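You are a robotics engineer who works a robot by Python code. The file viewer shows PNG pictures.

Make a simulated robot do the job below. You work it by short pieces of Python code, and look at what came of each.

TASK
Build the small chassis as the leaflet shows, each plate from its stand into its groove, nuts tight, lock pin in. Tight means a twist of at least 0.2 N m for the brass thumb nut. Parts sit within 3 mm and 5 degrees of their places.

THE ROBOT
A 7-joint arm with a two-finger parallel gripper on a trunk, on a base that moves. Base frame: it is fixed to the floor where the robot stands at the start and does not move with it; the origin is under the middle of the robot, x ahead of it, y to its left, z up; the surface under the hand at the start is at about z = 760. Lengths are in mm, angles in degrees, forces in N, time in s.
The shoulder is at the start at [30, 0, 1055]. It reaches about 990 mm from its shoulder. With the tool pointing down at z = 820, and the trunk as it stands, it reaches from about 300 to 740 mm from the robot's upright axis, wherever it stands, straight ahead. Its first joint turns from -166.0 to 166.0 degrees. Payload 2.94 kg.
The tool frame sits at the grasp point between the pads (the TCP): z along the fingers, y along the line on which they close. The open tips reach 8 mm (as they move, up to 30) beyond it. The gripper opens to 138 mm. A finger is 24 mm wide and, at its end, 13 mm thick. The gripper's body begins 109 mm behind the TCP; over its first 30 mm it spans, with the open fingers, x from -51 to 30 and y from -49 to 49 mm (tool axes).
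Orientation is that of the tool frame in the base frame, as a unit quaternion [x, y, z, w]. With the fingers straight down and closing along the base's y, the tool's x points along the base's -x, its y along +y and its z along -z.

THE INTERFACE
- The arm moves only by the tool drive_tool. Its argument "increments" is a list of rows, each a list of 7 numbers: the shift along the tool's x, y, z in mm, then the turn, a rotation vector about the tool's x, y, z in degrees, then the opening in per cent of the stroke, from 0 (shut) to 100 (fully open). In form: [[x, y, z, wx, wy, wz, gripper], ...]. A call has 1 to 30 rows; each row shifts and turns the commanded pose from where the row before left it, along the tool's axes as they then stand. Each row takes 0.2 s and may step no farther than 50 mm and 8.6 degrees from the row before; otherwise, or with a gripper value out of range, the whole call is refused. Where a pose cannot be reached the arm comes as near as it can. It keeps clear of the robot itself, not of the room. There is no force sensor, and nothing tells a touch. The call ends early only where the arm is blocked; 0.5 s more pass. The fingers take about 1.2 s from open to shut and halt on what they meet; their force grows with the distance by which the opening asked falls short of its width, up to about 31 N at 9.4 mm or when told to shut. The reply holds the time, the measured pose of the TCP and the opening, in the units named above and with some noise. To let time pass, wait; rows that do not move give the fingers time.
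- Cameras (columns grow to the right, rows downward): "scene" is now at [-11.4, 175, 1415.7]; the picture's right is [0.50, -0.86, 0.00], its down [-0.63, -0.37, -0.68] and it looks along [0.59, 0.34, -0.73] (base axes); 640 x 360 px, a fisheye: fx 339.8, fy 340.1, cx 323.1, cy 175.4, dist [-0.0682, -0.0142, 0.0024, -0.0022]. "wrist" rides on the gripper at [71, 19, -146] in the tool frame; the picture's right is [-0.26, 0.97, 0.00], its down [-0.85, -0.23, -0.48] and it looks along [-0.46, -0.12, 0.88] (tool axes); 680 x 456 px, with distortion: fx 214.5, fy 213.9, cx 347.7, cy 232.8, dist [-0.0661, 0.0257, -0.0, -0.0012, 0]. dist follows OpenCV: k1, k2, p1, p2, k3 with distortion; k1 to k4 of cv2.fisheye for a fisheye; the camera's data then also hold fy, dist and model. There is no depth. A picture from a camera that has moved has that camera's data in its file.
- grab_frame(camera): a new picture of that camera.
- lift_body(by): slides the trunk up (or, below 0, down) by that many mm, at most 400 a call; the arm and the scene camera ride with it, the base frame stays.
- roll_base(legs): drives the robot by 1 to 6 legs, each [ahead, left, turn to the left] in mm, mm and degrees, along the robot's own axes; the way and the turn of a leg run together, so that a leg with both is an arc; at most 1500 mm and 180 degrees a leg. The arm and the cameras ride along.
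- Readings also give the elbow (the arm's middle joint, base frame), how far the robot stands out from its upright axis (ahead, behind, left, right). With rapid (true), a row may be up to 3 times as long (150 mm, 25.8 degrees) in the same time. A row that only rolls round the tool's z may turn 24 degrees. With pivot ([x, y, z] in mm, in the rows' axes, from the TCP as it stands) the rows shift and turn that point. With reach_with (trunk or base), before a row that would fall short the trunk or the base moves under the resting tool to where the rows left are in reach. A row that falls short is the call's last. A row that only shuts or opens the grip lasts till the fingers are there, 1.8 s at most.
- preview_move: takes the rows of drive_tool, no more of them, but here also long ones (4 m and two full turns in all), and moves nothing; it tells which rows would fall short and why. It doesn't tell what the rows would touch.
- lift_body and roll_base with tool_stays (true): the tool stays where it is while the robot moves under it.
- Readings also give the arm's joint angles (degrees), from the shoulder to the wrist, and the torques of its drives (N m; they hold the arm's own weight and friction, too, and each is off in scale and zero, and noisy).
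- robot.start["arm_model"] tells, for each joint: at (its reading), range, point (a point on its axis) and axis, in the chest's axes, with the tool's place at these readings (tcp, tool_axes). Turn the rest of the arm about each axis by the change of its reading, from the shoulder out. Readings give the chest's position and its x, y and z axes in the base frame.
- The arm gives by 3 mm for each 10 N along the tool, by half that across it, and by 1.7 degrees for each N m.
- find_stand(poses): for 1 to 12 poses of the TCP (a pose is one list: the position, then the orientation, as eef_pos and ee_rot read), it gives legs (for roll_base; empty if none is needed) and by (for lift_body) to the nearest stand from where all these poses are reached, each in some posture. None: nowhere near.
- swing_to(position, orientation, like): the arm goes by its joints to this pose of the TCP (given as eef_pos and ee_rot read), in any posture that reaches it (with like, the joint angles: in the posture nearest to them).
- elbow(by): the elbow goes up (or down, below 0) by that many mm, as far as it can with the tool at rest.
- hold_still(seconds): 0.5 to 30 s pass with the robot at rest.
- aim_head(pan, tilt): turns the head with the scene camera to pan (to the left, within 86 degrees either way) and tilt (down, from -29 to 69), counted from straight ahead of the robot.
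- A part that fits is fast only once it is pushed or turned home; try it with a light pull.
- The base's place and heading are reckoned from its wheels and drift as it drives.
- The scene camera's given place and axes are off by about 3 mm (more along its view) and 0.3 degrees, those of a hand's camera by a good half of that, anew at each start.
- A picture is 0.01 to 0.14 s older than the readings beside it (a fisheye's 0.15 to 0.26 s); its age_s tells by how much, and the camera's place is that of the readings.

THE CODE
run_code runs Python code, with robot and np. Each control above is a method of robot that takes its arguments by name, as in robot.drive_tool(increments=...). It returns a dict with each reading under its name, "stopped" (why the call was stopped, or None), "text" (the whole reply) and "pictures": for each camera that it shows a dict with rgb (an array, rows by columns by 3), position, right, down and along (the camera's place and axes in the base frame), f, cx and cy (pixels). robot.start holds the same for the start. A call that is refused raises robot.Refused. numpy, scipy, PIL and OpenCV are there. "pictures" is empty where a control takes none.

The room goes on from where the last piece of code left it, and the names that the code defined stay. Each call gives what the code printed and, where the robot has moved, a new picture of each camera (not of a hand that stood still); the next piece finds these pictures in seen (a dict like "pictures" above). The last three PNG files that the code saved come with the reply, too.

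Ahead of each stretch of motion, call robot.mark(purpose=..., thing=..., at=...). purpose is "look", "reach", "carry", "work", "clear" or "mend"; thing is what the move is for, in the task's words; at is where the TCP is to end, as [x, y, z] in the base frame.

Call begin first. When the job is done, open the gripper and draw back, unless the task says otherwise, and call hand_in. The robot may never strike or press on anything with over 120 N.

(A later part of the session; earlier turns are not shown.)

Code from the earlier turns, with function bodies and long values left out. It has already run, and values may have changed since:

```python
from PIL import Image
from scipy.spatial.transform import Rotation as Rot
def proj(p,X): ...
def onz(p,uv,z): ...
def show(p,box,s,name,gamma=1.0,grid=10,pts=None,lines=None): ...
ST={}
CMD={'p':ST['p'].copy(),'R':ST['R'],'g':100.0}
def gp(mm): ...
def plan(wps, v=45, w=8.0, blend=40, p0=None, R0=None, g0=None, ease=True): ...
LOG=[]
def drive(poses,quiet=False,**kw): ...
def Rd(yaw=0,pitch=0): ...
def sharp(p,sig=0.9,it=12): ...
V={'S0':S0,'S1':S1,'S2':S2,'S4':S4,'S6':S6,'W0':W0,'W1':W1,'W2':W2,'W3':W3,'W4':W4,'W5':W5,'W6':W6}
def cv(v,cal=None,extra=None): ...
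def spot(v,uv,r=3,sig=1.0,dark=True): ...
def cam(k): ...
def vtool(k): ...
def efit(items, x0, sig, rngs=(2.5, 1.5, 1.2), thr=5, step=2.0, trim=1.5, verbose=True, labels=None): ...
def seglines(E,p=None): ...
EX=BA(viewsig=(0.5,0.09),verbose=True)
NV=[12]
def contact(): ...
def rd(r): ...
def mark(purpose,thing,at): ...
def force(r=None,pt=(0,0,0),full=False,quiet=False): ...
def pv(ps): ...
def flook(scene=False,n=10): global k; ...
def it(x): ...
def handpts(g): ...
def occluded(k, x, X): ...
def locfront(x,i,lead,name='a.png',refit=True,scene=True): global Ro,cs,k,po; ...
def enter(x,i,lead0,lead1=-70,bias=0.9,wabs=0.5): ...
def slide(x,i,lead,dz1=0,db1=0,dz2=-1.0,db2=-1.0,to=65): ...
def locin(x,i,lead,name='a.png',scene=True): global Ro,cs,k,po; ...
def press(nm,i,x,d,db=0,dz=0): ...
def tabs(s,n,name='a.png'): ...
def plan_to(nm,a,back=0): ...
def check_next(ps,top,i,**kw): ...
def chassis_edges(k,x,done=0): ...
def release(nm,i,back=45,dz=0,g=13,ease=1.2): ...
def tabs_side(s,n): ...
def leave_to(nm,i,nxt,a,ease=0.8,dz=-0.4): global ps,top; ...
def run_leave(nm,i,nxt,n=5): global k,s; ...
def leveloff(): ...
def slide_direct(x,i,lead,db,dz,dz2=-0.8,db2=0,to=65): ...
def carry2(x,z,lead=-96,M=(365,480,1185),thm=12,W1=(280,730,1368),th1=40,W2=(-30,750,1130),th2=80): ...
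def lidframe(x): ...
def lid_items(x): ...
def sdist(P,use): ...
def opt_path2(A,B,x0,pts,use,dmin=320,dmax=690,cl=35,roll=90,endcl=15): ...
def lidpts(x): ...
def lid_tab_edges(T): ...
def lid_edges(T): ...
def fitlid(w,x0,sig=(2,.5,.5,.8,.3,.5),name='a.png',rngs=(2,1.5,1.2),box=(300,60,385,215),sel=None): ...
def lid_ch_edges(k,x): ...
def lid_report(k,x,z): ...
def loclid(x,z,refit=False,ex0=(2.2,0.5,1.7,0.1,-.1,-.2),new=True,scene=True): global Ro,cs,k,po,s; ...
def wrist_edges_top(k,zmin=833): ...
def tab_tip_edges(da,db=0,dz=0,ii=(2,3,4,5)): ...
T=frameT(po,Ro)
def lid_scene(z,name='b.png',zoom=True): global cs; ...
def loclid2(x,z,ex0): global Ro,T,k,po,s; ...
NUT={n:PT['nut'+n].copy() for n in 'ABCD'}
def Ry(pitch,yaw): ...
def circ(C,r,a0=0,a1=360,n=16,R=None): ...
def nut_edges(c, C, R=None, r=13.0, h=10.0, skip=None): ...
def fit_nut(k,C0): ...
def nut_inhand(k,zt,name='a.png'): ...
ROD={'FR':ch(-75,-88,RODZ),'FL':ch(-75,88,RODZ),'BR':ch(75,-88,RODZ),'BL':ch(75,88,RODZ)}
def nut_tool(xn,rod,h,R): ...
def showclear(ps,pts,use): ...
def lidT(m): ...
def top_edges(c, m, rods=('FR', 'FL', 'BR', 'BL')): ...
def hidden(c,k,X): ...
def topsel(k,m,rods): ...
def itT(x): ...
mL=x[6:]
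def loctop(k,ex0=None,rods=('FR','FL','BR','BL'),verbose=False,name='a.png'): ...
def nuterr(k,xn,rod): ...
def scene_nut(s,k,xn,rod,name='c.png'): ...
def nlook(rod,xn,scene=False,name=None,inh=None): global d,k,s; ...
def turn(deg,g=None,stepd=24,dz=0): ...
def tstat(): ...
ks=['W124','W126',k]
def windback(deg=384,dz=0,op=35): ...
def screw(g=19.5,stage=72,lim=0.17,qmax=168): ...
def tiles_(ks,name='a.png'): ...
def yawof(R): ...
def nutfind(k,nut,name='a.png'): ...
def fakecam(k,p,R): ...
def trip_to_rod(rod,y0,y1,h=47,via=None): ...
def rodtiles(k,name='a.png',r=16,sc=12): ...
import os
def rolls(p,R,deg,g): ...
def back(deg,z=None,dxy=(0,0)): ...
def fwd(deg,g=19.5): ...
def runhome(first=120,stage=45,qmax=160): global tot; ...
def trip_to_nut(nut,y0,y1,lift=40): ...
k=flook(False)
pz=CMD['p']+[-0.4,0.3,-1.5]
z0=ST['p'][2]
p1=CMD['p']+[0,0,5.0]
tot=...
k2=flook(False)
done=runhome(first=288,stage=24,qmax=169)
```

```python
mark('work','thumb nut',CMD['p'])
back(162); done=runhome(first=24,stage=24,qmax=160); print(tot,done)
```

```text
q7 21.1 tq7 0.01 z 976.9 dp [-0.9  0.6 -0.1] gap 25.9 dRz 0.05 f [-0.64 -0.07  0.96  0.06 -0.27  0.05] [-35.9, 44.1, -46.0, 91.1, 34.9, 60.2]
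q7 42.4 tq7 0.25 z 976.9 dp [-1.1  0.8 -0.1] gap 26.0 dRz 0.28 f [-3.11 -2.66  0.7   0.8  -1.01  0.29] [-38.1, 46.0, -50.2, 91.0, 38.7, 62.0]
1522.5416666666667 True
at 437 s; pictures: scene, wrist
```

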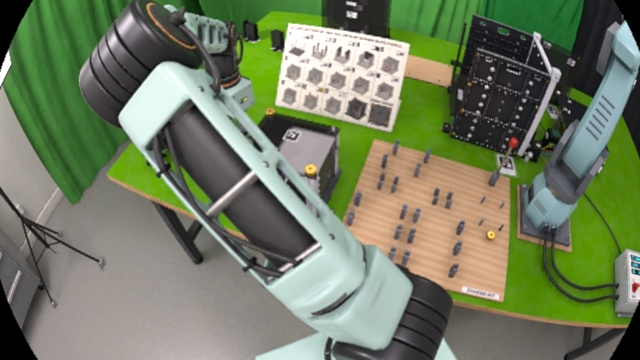

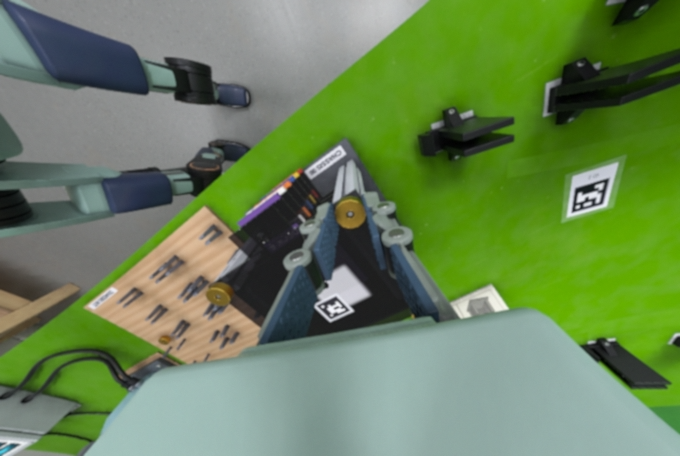

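```python
mark('work','thumb nut',CMD['p'])
drive([(CMD['p'].copy(),CMD['R'],0.0)]+turn(6,0,3),quiet=True); contact(); tstat()
Y0=yawof(CMD['R']); print(Y0)
ps=trip_to_nut('B',Y0,60); r_=pv(ps); print(len(ps),r_); showclear(ps,handpts(gp(35)),[0,2,3,4,5])
```

```text
q7 47.6 tq7 0.35 z 976.9 dp [-0.9  0.8 -0.1] gap 26.0 dRz 0.37 f [-0.67 -0.74  0.88  0.27 -0.32  0.4 ] [-38.6, 46.5, -51.2, 90.9, 39.6, 62.4]
-21.091666666666658
20 OK
[321, 792, 991] [6, 627, 350, 720, 217] | [322, 788, 1015] [30, 628, 356, 718, 232] | [330, 748, 1017] [32, 591, 351, 679, 210] | [339, 705, 1017] [32, 551, 345, 638, 190] | [348, 662, 1017] [32, 512, 339, 597, 180] | [357, 619, 1017] [32, 474, 331, 556, 176] | [367, 577, 1017] [34, 436, 319, 516, 176] | [376, 534, 1014] [51, 398, 307, 476, 173] | [384, 493, 1006] [85, 359, 294, 437, 165] | [393, 452, 994] [123, 320, 285, 399, 153] | [402, 411, 980] [158, 284, 282, 361, 139] | [410, 370, 966] [197, 249, 285, 324, 125] | [419, 330, 953] [236, 214, 293, 288, 112] | [427, 289, 939] [267, 181, 306, 252, 98] | [436, 248, 925] [301, 152, 323, 215, 84] | [445, 208, 912] [338, 127, 344, 182, 71] | [453, 167, 898] [376, 111, 367, 148, 57] | [458, 145, 879] [397, 104, 380, 132, 38] | [458, 144, 855] [397, 104, 378, 133, 14] | [458, 144, 843] [397, 105, 376, 132, 2]
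at 438 s; pictures: scene, wrist
```

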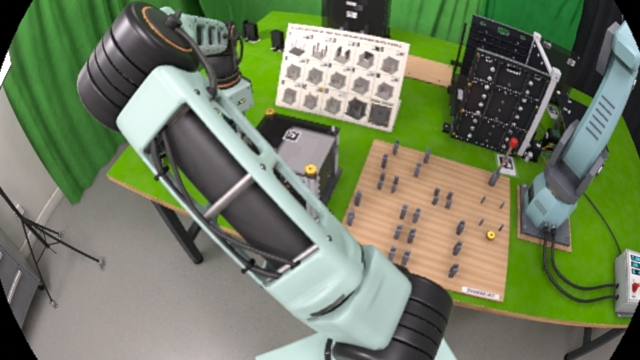

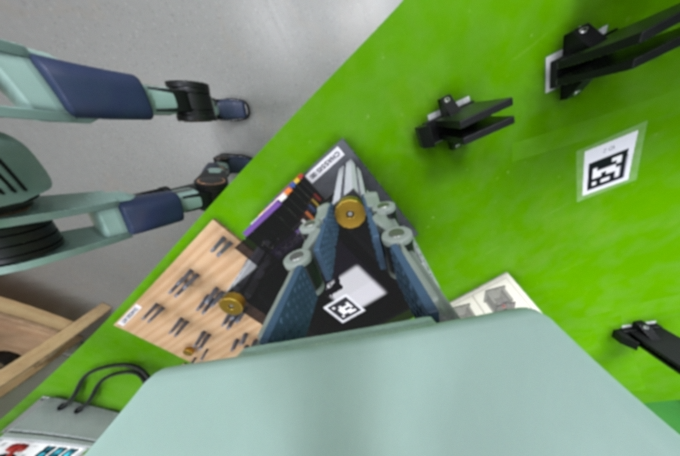

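```python
ks=[kk for kk in V if kk.startswith('W') and V[kk]['cmd'][0][2]<850 and V[kk]['cmd'][0][1]<200 and int(kk[1:])>125]; print([(kk,V[kk]['cmd'][0].round(0)) for kk in ks])
T=[]
for kk in [ks[0],ks[1],ks[-2],ks[-1]]:
    c=cam(kk); P=[np.array([480,182,z]) for z in (770,805)]+[np.array([485,120,z]) for z in (770,805)]+[np.r_[NUT['B'][:2],784]]
    show(sharp(c,.9,8),(290,230,410,350),5,'t.png',0.8,20,pts=[proj(c,p) for p in P]); T.append(np.array(Image.open('t.png')))
os.remove('t.png'); Image.fromarray(np.vstack([np.hstack(T[:2]),np.hstack(T[2:])])).save('a.png')
```

```text
Traceback (most recent call last):
  File "code221", line 1, in <module>
    ks=[kk for kk in V if kk.startswith('W') and V[kk]['cmd'][0][2]<850 and V[kk]['cmd'][0][1]<200 and int(kk[1:])>125]; print([(kk,V[kk]['cmd'][0].round(0)) for kk in ks])
                                                 ~~~~~^^^^^^^
KeyError: 'cmd'
at 438 s; pictures: none, as the robot has not moved
```

```python
ks=[kk for kk in V if kk.startswith('W') and 'cmd' in V[kk] and kk[1:].isdigit() and int(kk[1:])>125 and V[kk]['cmd'][0][2]<850]; print([(kk,V[kk]['cmd'][0].round(0)) for kk in ks])
T=[]
for kk in [ks[0],ks[1],ks[-2],ks[-1]]:
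    c=cam(kk); P=[np.array([480,182,z]) for z in (770,805)]+[np.array([485,120,z]) for z in (770,805)]+[np.r_[NUT['B'][:2],784]]
    show(sharp(c,.9,8),(290,230,410,350),5,'t.png',0.8,20,pts=[proj(c,p) for p in P]); T.append(np.array(Image.open('t.png')))
os.remove('t.png'); Image.fromarray(np.vstack([np.hstack(T[:2]),np.hstack(T[2:])])).save('a.png')
```

```text
[('W131', array([396., 173., 843.])), ('W132', array([398., 174., 802.])), ('W133', array([398., 174., 802.])), ('W143', array([403., 109., 843.])), ('W144', array([404., 110., 802.]))]
at 438 s; pictures: a.png
```

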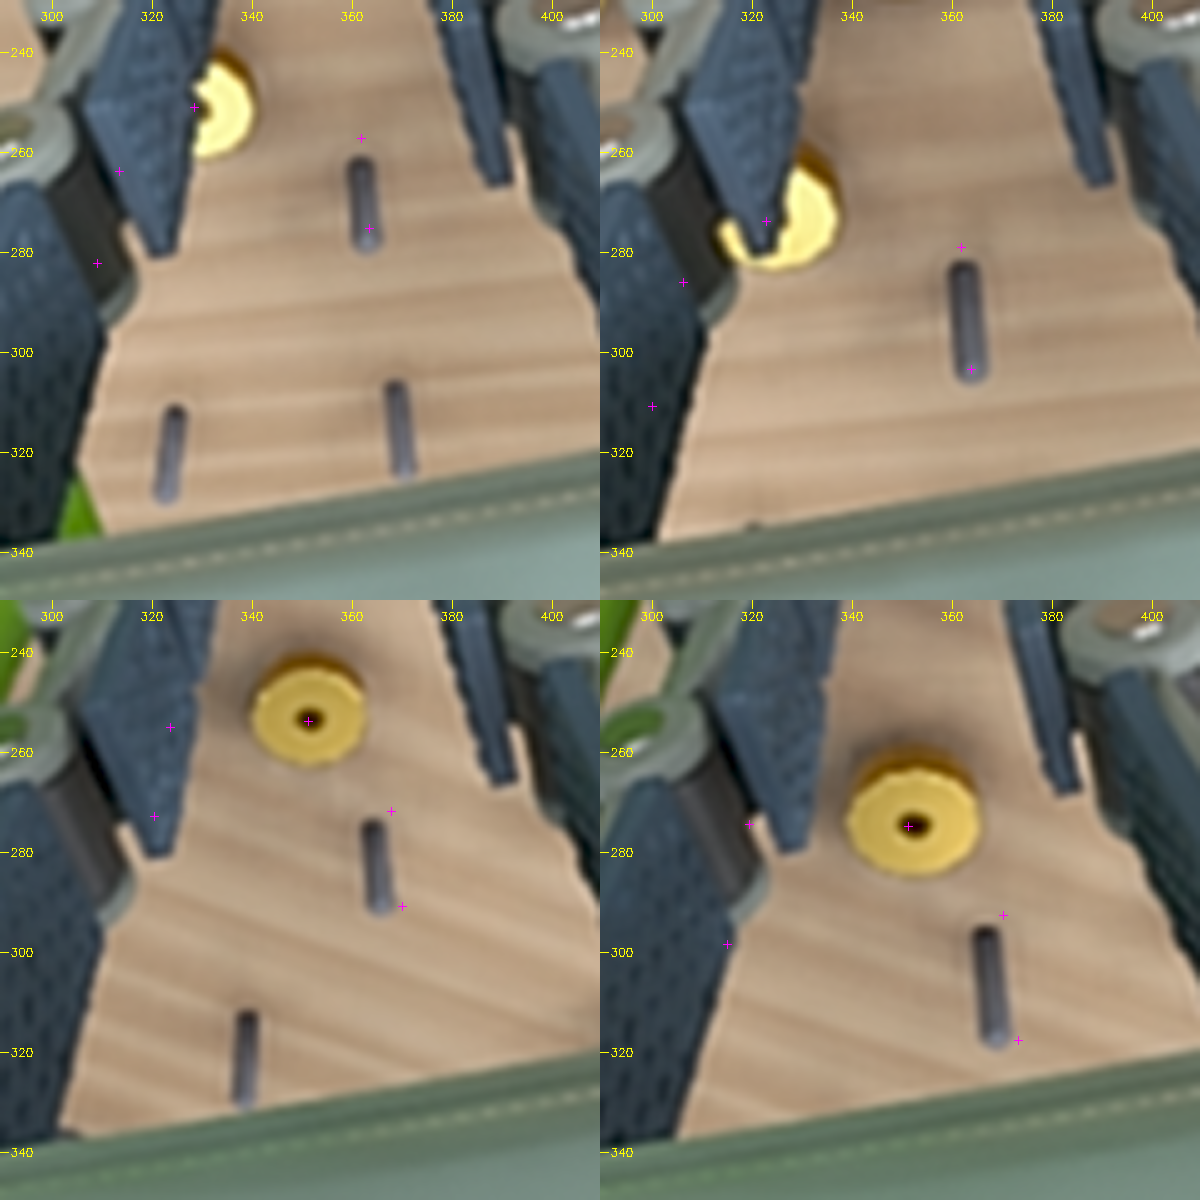

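```python
c=cam('W131'); p1=onz(c,np.array([361.7,263]),770); p3=onz(c,np.array([368.7,307.3]),770); p4=onz(c,np.array([324.7,312.3]),770); p2=p1+p4-p3; print(p1,p2,p3,p4)
print(onz(cam('W144'),np.array([352.4,274.8]),783.2),onz(cam('W143'),np.array([351.7,253.4]),783.2))
NUT['B']=np.array([458.4,144.8,784.2])
for pp in (p1,p2):
    v=(pp-NUT['B'])[:2]; print(np.linalg.norm(v),np.degrees(np.arctan2(v[1],v[0])))
ps=trip_to_nut('B',Y0,98); pg=[(np.r_[NUT['B'][:2],z],Rd(98),gp(34)) for z in (822,802)]; print(len(ps),pv(ps+pg)); showclear(ps[-6:]+pg,handpts(gp(35)),[0,2,3,4,5])
```

```text
[488.87 181.48 770.  ] [494.07 116.08 770.  ] [569.49 187.39 770.  ] [574.69 121.99 770.  ]
[458.31 145.38 783.2 ] [457.84 144.52 783.2 ]
47.6885508564169 50.281845163096364
45.79585570667129 -38.83505450594331
20 OK
[436, 249, 925] [304, 166, 304, 190, 84] | [445, 208, 912] [345, 147, 324, 154, 71] | [453, 168, 898] [387, 132, 347, 122, 57] | [458, 146, 879] [412, 126, 360, 105, 38] | [458, 145, 855] [414, 125, 361, 102, 14] | [458, 145, 843] [412, 124, 361, 102, 2] | [458, 145, 822] [412, 124, 361, 102, -19] | [458, 145, 802] [412, 124, 359, 102, -19]
at 438 s; pictures: scene, wrist
```

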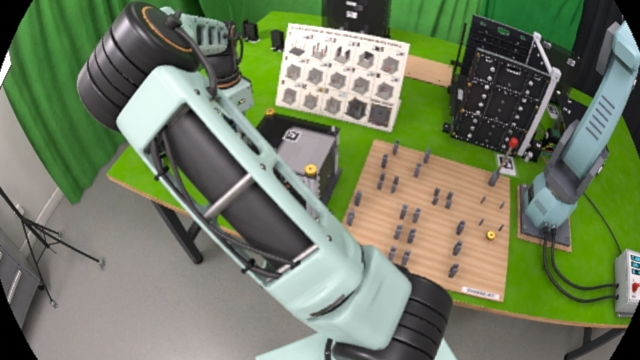

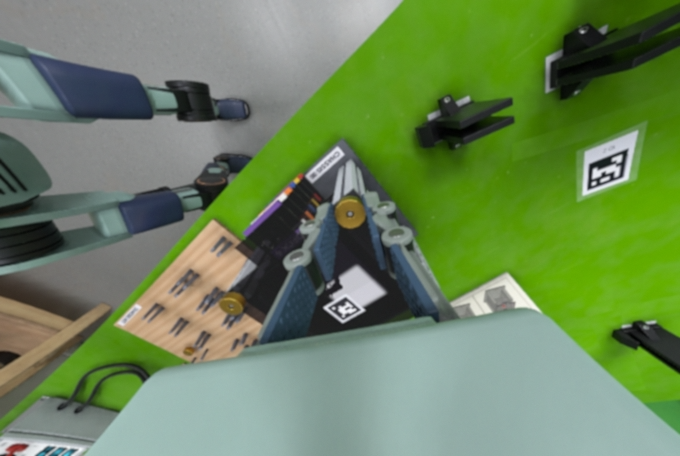

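```python
ps=trip_to_nut('B',Y0,96)
mark('reach','thumb nut',[NUT['B'][0],NUT['B'][1],802])
drive([(CMD['p'].copy(),CMD['R'],gp(35))]+ps)
k=flook(True); s='S%d'%(NV[0]-1); e=nutfind(k,'B'); kB1=k
```

```text
t 443.3 p [455.2  144.69 842.2 ] dp [-3.2  -0.11 -0.8 ] dR [-0.25  0.23 -0.13] gap 34.8 q [57.8, 46.5, -22.4, 103.4, 28.0, 35.8, -143.0] tq [-0.36, -18.93, -3.58, -4.5, 0.02, -0.07, -0.01] chest [-11.0, 332.7, 1155.5]
nut [455.69 143.25 783.2 ] tool [453.19 144.31 842.17] nut - tool axis [ 2.67 -1.11] cmd [458.4 144.8 843. ]
at 443 s; pictures: scene, wrist, a.png
```

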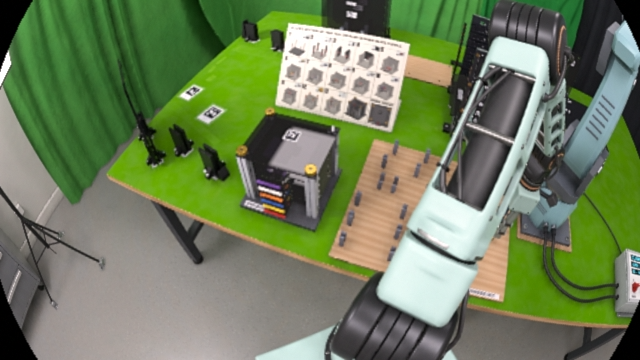

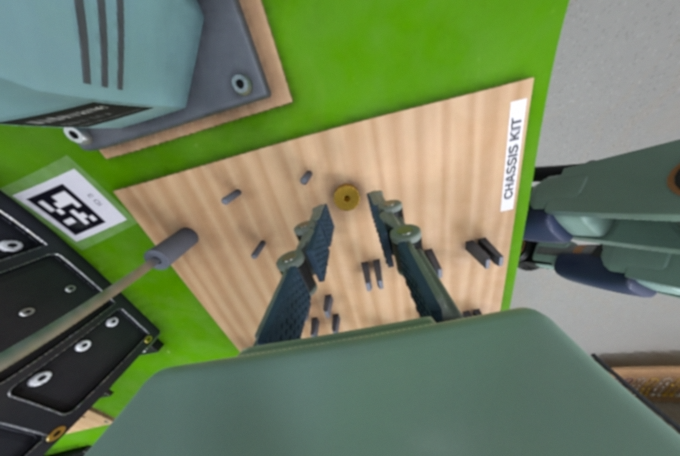

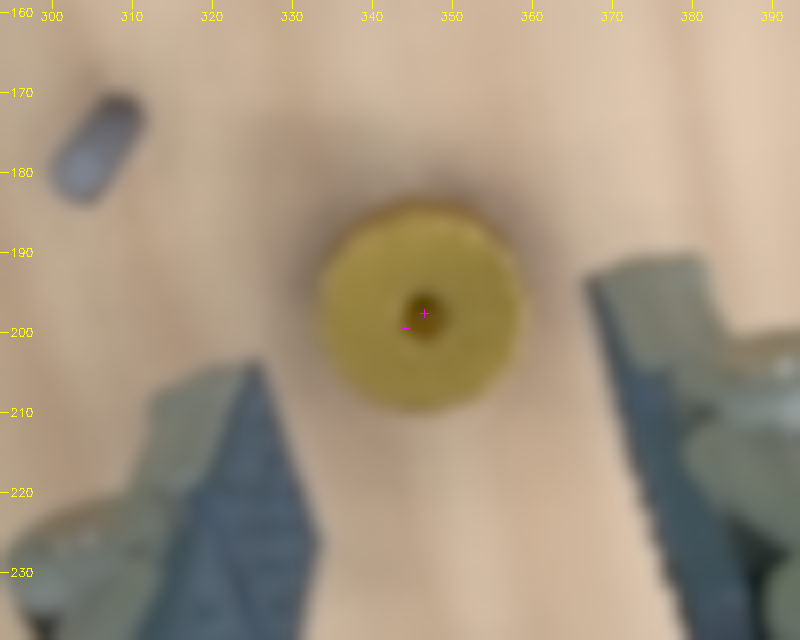

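```python
pg=np.r_[CMD['p'][:2]+0.7*e,801.8]; mark('reach','thumb nut',pg)
ps=plan([(pg,None,gp(34))],v=16); drive(ps+[(pg,CMD['R'],0.0)]); force()
k=flook(False); kB2=k; p,R=vtool(k); zt=p[2]-784.2+0.7; print('zt',zt); xn=nut_inhand(k,round(zt,1),'b.png'); print(xn)
rod='BR'; YR=31.2+166
ps,pe=trip_to_rod(rod,96,YR); print(len(ps),pv(ps)); showclear(ps,np.vstack([handpts(gp(26)),[[0,0,32]]]),[0,2,3,4,5])
```

```text
t 445.1 p [458.67 143.03 802.  ] dp [-1.6  -0.99  0.2 ] dR [-0.18  0.32 -0.22] gap 26.2 q [59.2, 51.8, -20.7, 101.4, 30.8, 32.6, -144.9] tq [0.04, -19.11, -3.25, -4.44, -0.04, 0.02, -0.04] chest [-11.0, 332.5, 1155.5]
force on tool (chassis axes) [-0.3 -0.1  0.1] moment [-0.05 -0.05 -0.  ] dtq [-0.05  0.34  0.07 -0.18  0.02  0.08  0.  ]
zt 18.107167744448883
hole in hand [-1.72  0.42 18.8 ] [350.52 215.68]
[-1.72  0.42 18.1 ]
15 OK
[460, 144, 819] [413, 122, 360, 99, -26] | [460, 144, 853] [409, 119, 361, 99, 8] | [461, 158, 881] [393, 115, 351, 105, 36] | [463, 197, 899] [353, 116, 327, 110, 54] | [465, 237, 917] [314, 117, 307, 136, 72] | [467, 277, 934] [278, 123, 282, 165, 89] | [469, 318, 951] [246, 150, 253, 191, 106] | [471, 358, 969] [220, 175, 232, 227, 124] | [473, 398, 986] [182, 206, 207, 269, 141] | [475, 439, 1003] [147, 247, 187, 316, 158] | [477, 479, 1020] [112, 294, 185, 365, 175] | [479, 520, 1032] [82, 342, 191, 418, 187] | [481, 563, 1036] [58, 380, 189, 474, 191] | [483, 607, 1035] [46, 421, 183, 523, 190] | [484, 629, 1034] [45, 442, 180, 541, 189]
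at 445 s; pictures: scene, wrist, b.png
```

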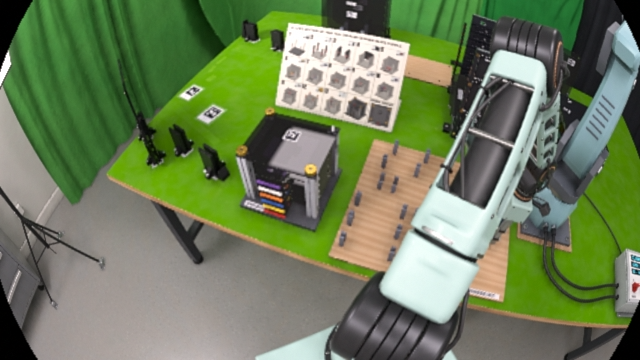

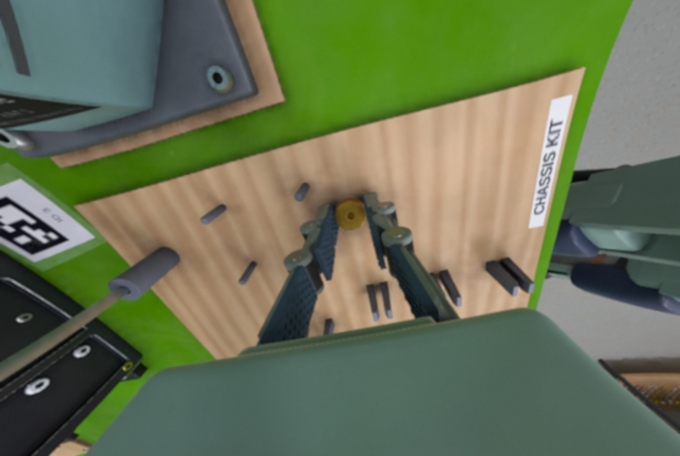

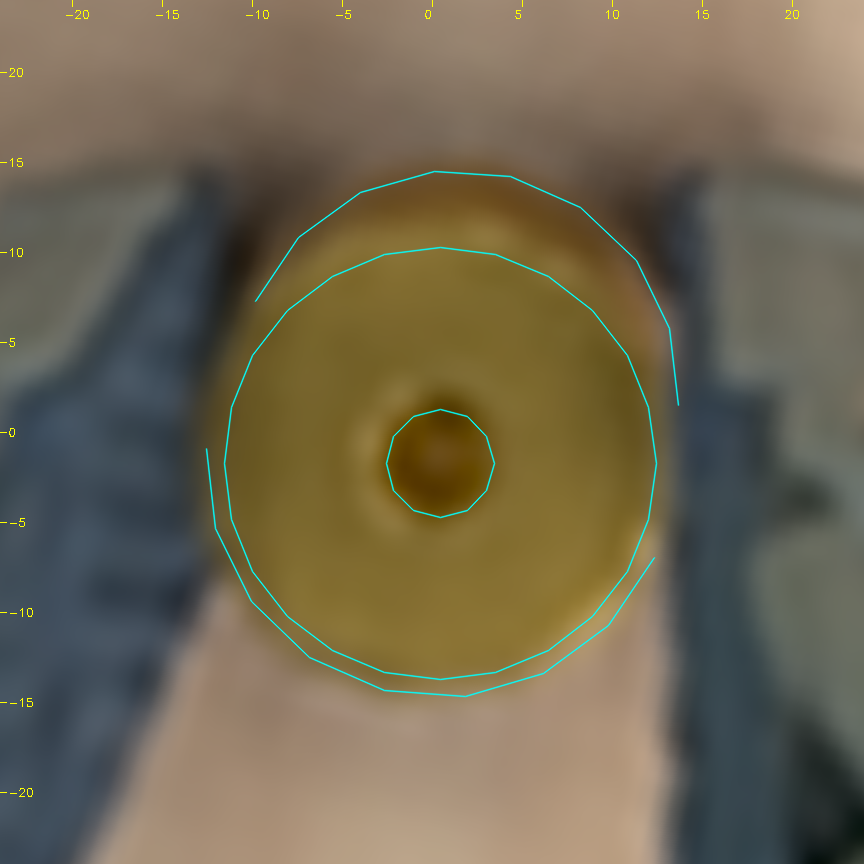

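```python
xn=np.array([-1.65,0.1,18.1]); ps,pe=trip_to_rod(rod,96,YR)
mark('carry','thumb nut',nut_tool(xn,rod,-10.9,Rd(YR)))
drive(ps)
k=flook(False); loctop(k,np.zeros(6),rods=('BR',),name='a.png'); d=nuterr(k,xn,rod); x2=nut_inhand(k,xn[2],'t.png'); rodtiles(k,'b.png'); os.remove('t.png')
```

```text
t 448.8 p [ 483.21  630.17 1033.1 ] dp [-1.18  1.54 -0.9 ] dR [0.11 0.02 0.08] gap 26.2 q [18.9, 32.6, -1.2, 85.5, 0.7, 61.9, -167.4] tq [-0.35, -19.35, -0.75, -7.31, -0.11, -0.05, -0.01] chest [-10.9, 332.5, 1155.4]
EX [ 1.22  1.6  -2.32 -0.08 -0.08 -0.13] 8
hub - rod tip [-1.24  1.01 43.65] tilt [ 0.02 -0.04]
hole in hand [-1.78  0.27 18.8 ] [350.38 215.78]
at 449 s; pictures: scene, wrist, a.png, b.png
```

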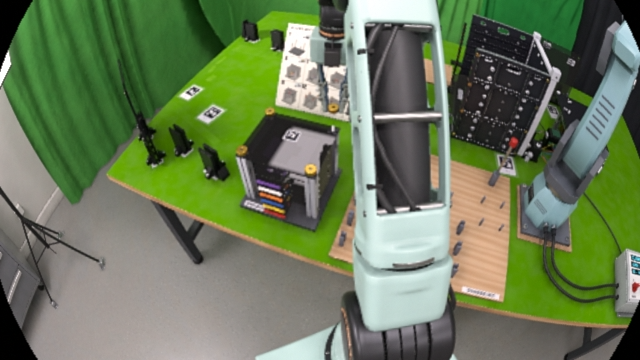

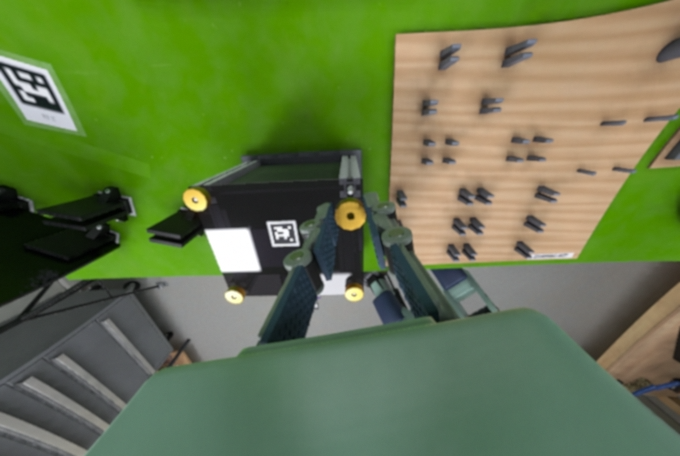

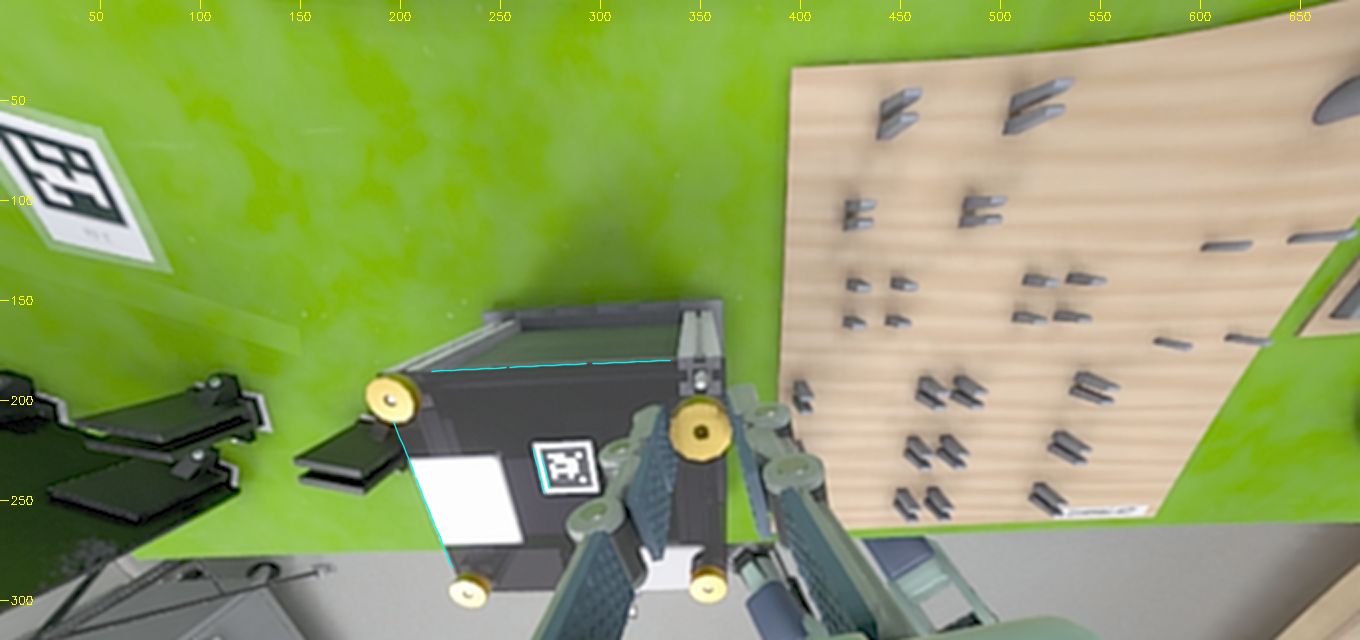

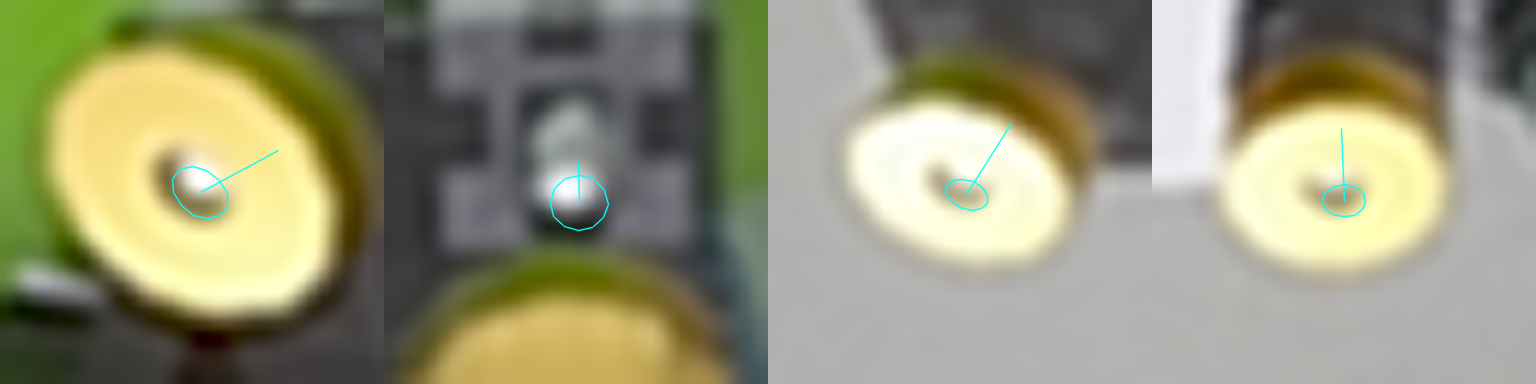

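```python
from scipy.optimize import least_squares
def locpts(k,rods,ex0=None,marker=range(8),extra=()):
    x0=np.zeros(6) if ex0 is None else np.array(ex0,float)
    sel=list(marker)+list(extra)
    def it_(e):
        c=cv(V[k],None,e); E=top_edges(c,mL,()); return [(c,)+E[i] for i in sel]
    x=efit(it_,x0,[1.2,1.2,1.2,.15,.15,.15],rngs=(2,1.5,1.2),trim=0.5,verbose=False); EX[k]=x; c=cam(k)
    MK=[P for i in marker for P in top_edges(c,mL,())[i]]; mk=[proj(c,P) for P in MK]
    obs={n:spot(c,proj(c,ROD[n]),r=2,sig=1.1,dark=False) for n in rods}
    print('marker only',x,{n:(obs[n]-proj(c,ROD[n])).round(2) for n in rods})
    def res(e):
        c=cv(V[k],None,e); r=[(proj(c,ROD[n])-obs[n])/0.3 for n in rods]+[(proj(c,P)-u)/0.6 for P,u in zip(MK,mk)]
        return np.r_[np.concatenate(r),e/[1.5,1.5,1.5,.15,.15,.15]]
    x=least_squares(res,x,loss='soft_l1').x; EX[k]=x; c=cam(k); print('pts',x,{n:(obs[n]-proj(c,ROD[n])).round(2) for n in rods}); return obs
obs=locpts(k,['BL','BR'],extra=(11,12,13)); d=nuterr(k,xn,rod); rodtiles(k,'b.png'); os.remove('t.png')
c=cam(k); print('direct',onz(c,obs['BR'],954.0)-ROD['BR'])
show(sharp(c,.9,8),(170,160,390,320),6,'a.png',0.6,20,lines=seglines([(c,)+e for e in top_edges(c,mL,())]))
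```

```text
marker only [-0.23  1.57 -2.02 -0.14 -0.03 -0.11] {'BL': array([ 0.94, -0.32]), 'BR': array([-0.84,  0.4 ])}
pts [ 0.64  0.36 -0.23  0.04 -0.08 -0.01] {'BL': array([ 0.05, -0.29]), 'BR': array([-0.22, -0.05])}
hub - rod tip [-1.85 -0.01 45.74] tilt [ 0.03 -0.16]
direct [-0.18  0.23 -0.7 ]
at 449 s; pictures: b.png, a.png
```

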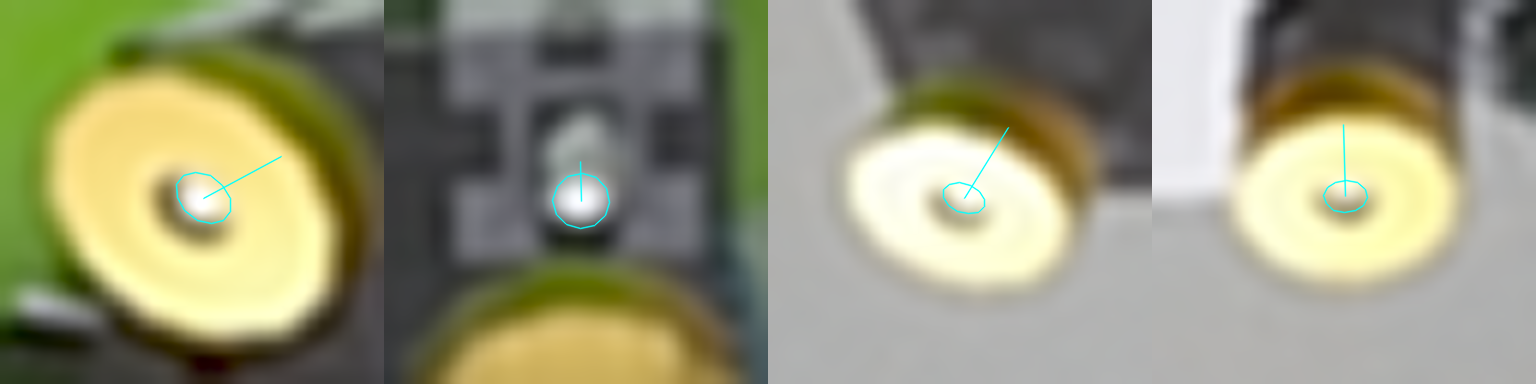

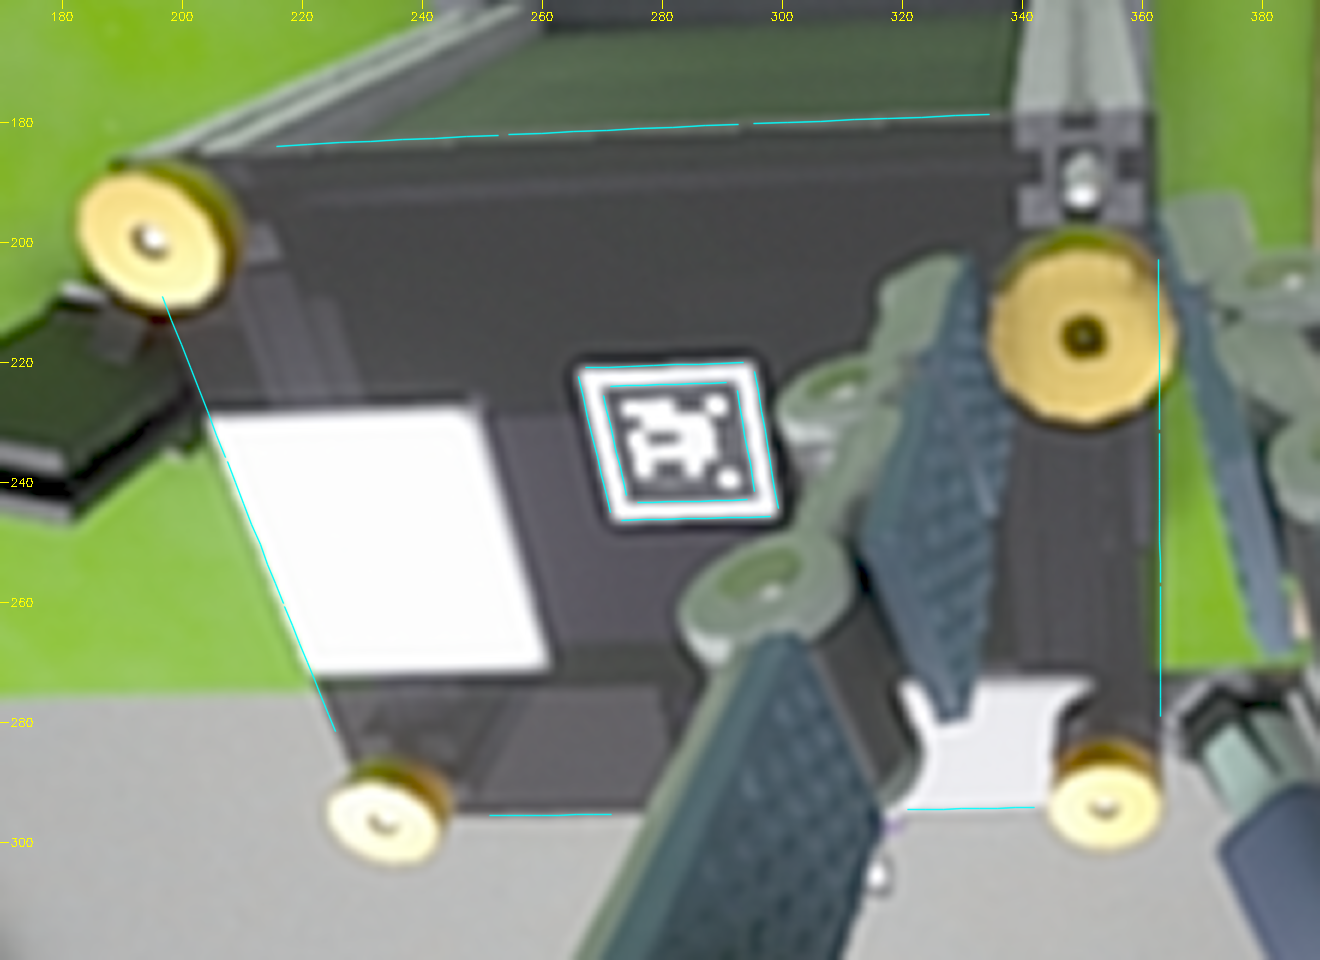

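```python
e=d-[-0.18,0.23,0]; pg=CMD['p']-np.r_[0.7*e[:2],d[2]-3.5]; mark('carry','thumb nut',pg-[0,0,14])
drive(plan([(pg,None,0)],v=16)); ex0=EX[k].copy()
k=flook(False); obs=locpts(k,['BL'],ex0,extra=(8,9,10,11,12,13)); d=nuterr(k,xn,rod); force()
c=cam(k); show(sharp(c,.9,8),(140,170,390,330),5,'a.png',0.6,20,lines=seglines([(c,)+e for e in top_edges(c,mL,())]),pts=[proj(c,ROD[r]) for r in ROD])
```

```text
t 450.0 p [484.5  629.65 990.2 ] dp [-1.06  0.85 -1.56] dR [ 0.13 -0.1   0.08] gap 26.2 q [20.9, 35.8, 1.5, 87.8, -1.1, 56.4, -166.2] tq [0.32, -19.22, -0.3, -7.2, -0.03, 0.01, -0.03] chest [-10.9, 332.6, 1155.7]
marker only [ 0.38  0.89 -1.11  0.13  0.04  0.04] {'BL': array([-0.  , -0.17])}
pts [ 0.14  1.11 -0.69  0.05 -0.04  0.03] {'BL': array([-0.01, -0.16])}
hub - rod tip [0.23 0.04 3.1 ] tilt [0.03 0.03]
force on tool (chassis axes) [-0.   0.  -0.4] moment [-0.   -0.06  0.01] dtq [ 0.23  0.2   0.09 -0.19  0.03  0.09  0.01]
at 450 s; pictures: scene, wrist, a.png
```

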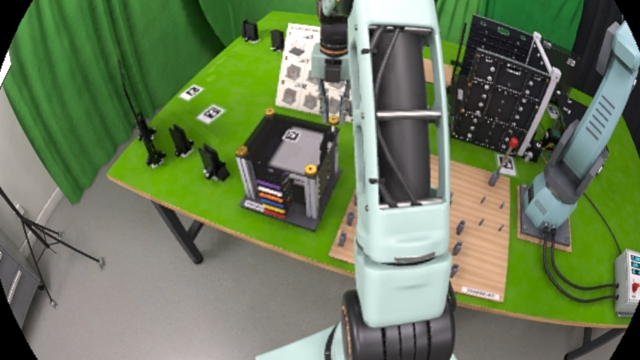

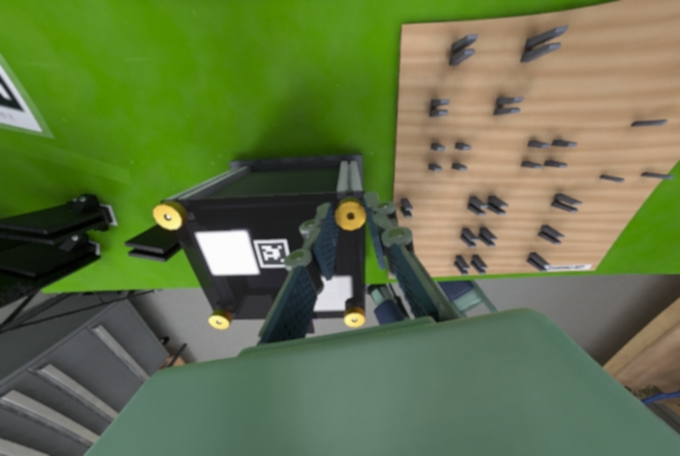

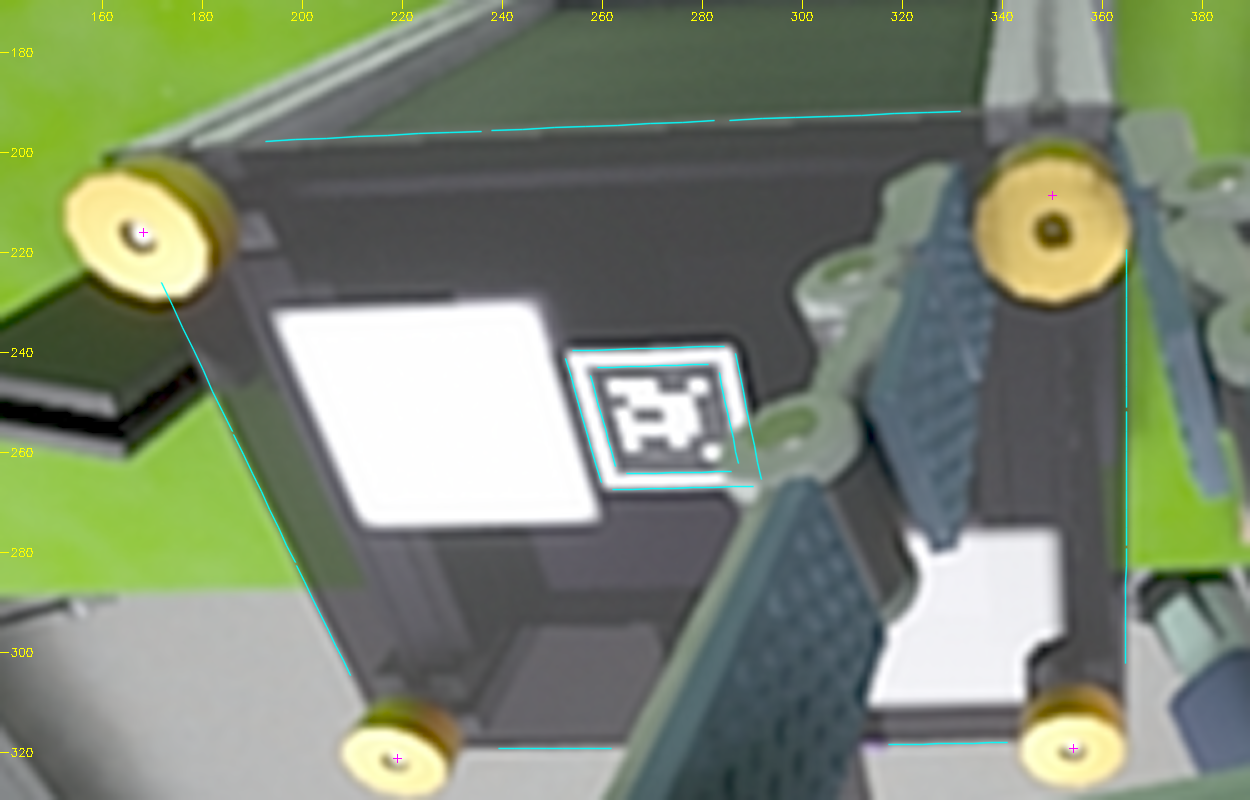

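```python
p_h=CMD['p'].copy(); h0=d[2]; R1=CMD['R']*Rot.from_euler('z',-3,degrees=True)
drive(plan([(p_h-[0,0,h0+4.5],R1,0)],v=4,ease=False),quiet=True); tstat(); f=force()
if f[2]<3.0:
    drive(plan([(p_h-[0,0,h0+12.8],None,0)],v=4.2,ease=False),quiet=True); contact(); tstat(); f=force()
ex0=EX[k].copy(); k=flook(False); obs=locpts(k,['BL'],ex0,extra=(8,9,10,11,12,13)); d=nuterr(k,xn,rod); tiles_(['W124','W147',k])
```

```text
q7 -166.7 tq7 -0.06 z 982.7 dp [-0.7 -0.5 -1.5] gap 26.2 dRz -0.25 f [-0.78 -0.03  0.69 -0.03 -0.25 -0.02] [24.0, 36.4, 6.0, 88.3, -4.4, 55.5]
force on tool (chassis axes) [-0.2  0.1  0.6] moment [-0.04 -0.05 -0.01] dtq [ 0.48  0.49  0.2   0.08  0.01 -0.   -0.02]
q7 -164.8 tq7 -0.05 z 978.3 dp [-0.8  0.5  2.4] gap 26.2 dRz -0.14 f [-1.84  1.4   5.46 -0.24 -0.38 -0.01] [26.4, 37.0, 9.5, 88.4, -7.1, 55.1]
force on tool (chassis axes) [-1.1  1.3  5.4] moment [-0.12 -0.09  0.01] dtq [ 1.47  3.06 -0.81  1.37 -0.21 -0.04 -0.01]
marker only [ 0.04  1.33 -0.43  0.06 -0.01  0.06] {'BL': array([-0.34,  0.07])}
pts [-0.17  1.39 -0.59  0.01  0.   -0.01] {'BL': array([-0.07, -0.02])}
hub - rod tip [-0.32  0.02 -9.52] tilt [-0.07  0.09]
at 451 s; pictures: scene, wrist, a.png
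```

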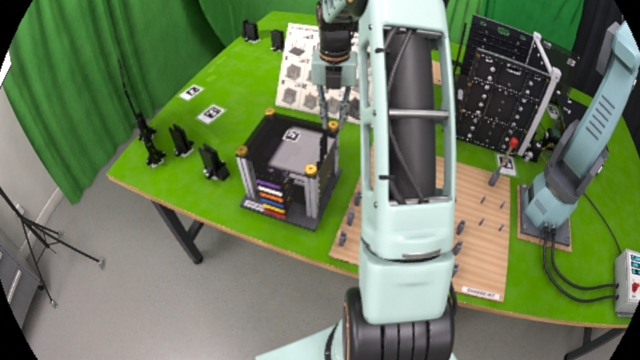

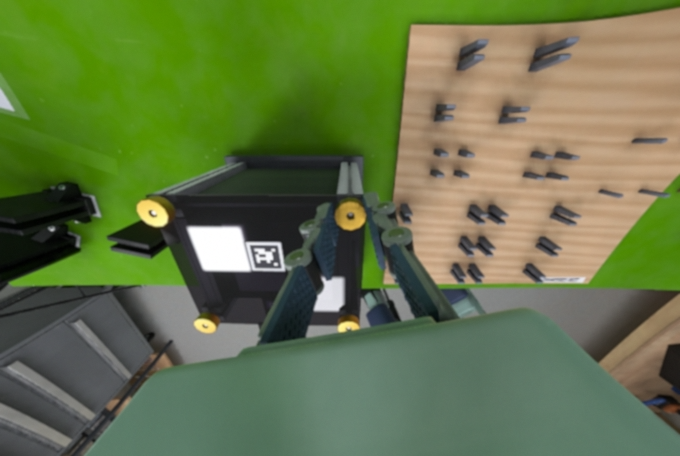

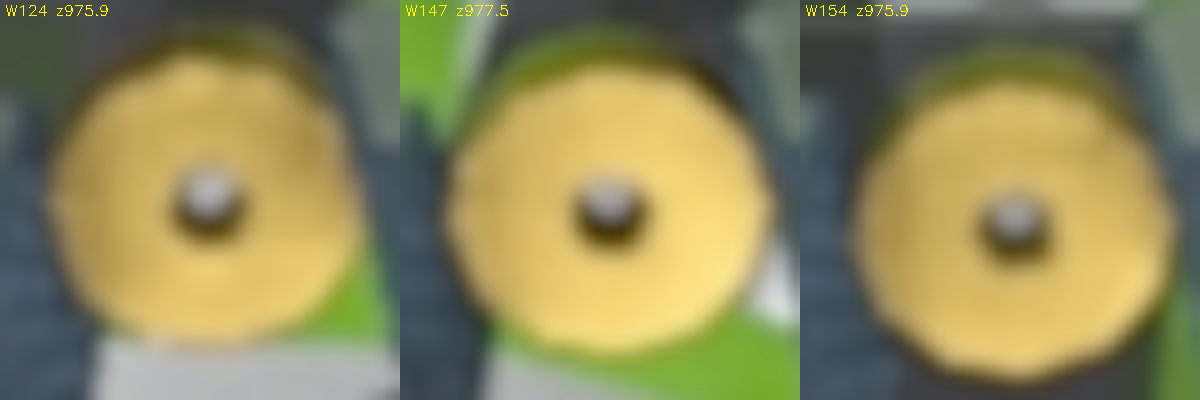

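```python
def fwd_piv(deg,piv,g=19.5):
    n=int(np.ceil(deg/24)); piv=np.array(piv,float); g=gp(g)
    r=robot.drive_tool(increments=[[0,0,0,0,0,deg/n,g]]*n,pivot=piv.tolist()); rd(r)
    R1=CMD['R']*Rot.from_euler('z',deg,degrees=True); CMD['p']=CMD['p']+CMD['R'].apply(piv)-R1.apply(piv); CMD['R']=R1; CMD['g']=g
    LOG.append((CMD['p'].copy(),CMD['R'],CMD['g'],{k:v for k,v in r.items() if k!='pictures'})); contact()
    if r['stopped']: print(r['text']); raise RuntimeError('stopped')
    tstat()
mark('work','thumb nut',CMD['p'])
try:
    fwd_piv(374,[-1.65,0.1,18]); tot=374
    z0=ST['p'][2]; p1=CMD['p']+[0,0,5.0]; drive([(p1,CMD['R'],gp(19.5))],quiet=True); contact(); tstat(); print('rose',ST['p'][2]-z0)
    k2=flook(False); tiles_(['W139','W154',k2])
except robot.Refused as ex: print('refused',ex)
```

```text
q7 167.5 tq7 0.03 z 977.3 dp [-1.  -0.9  1.4] gap 26.0 dRz -0.00 f [-2.12 -1.55  2.88  0.6  -0.96  0.07] [-20.7, 58.4, -68.7, 88.4, 56.1, 72.8]
q7 167.6 tq7 0.00 z 977.4 dp [-1.  -0.8 -3.5] gap 26.0 dRz 0.11 f [ 1.96 -2.06 -8.18  0.2   0.07  0.04] [-20.9, 58.3, -68.8, 88.4, 55.9, 72.9]
rose 0.10000000000002274
at 455 s; pictures: scene, wrist, a.png
```

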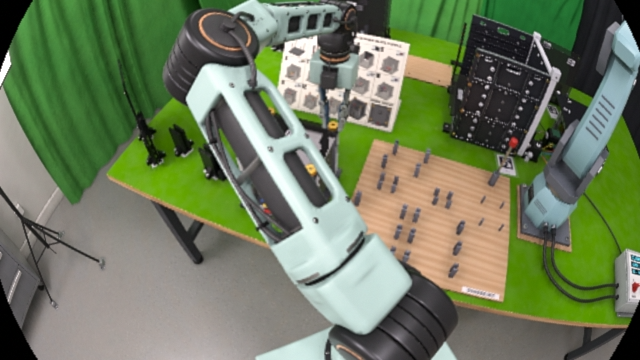

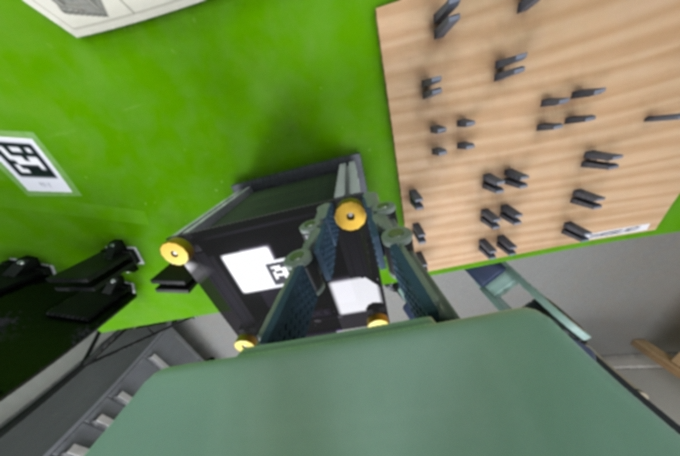

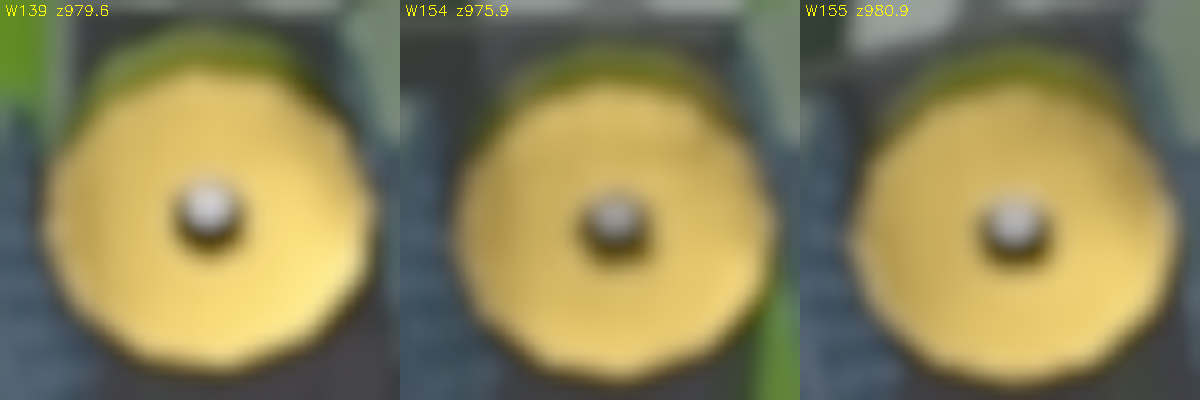

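```python
R=CMD['R']; p0=CMD['p'].copy(); p1=p0+R.apply([-1.65,0.1,0]); p1[2]=977.0; mark('work','thumb nut',p1)
ps=[(p0,R,gp(35)),(p1,R,gp(35))]+rolls(p1,R,-379,gp(35)); ps+=[(p1,ps[-1][1],gp(19.5))]; drive(ps,quiet=True); contact(); tstat()
fwd(380); tot+=380
if abs(ST['r']['joint torques'][6])<0.13:
    back(380); fwd(380); tot+=380
k2=flook(False); tiles_(['W141',k2,'W142']); print(tot)
```

```text
q7 -169.1 tq7 0.01 z 977.7 dp [-1.2  1.9  0.7] gap 26.8 dRz 0.01 f [-0.82 -0.86  0.59  0.21 -0.36  0.05] [27.1, 36.9, 10.7, 88.8, -8.3, 55.1]
q7 169.1 tq7 -0.01 z 976.3 dp [-0.9  1.3 -0.7] gap 26.8 dRz -0.27 f [-3.21  0.57 -2.    0.41 -0.78  0.03] [-20.5, 57.5, -67.7, 88.8, 55.2, 72.2]
q7 -168.2 tq7 0.01 z 976.2 dp [-0.7  1.3 -0.8] gap 26.1 dRz 0.12 f [-0.79  0.99 -0.18  0.2  -0.18  0.05] [29.2, 37.4, 13.4, 88.6, -9.8, 55.2]
q7 169.3 tq7 0.00 z 976.4 dp [-0.3  1.8 -0.6] gap 25.1 dRz -0.15 f [ 0.72  0.79 -3.89 -0.19 -0.36  0.04] [-20.3, 56.8, -66.9, 88.9, 54.4, 71.4]
1134
at 473 s; pictures: scene, wrist, a.png
```

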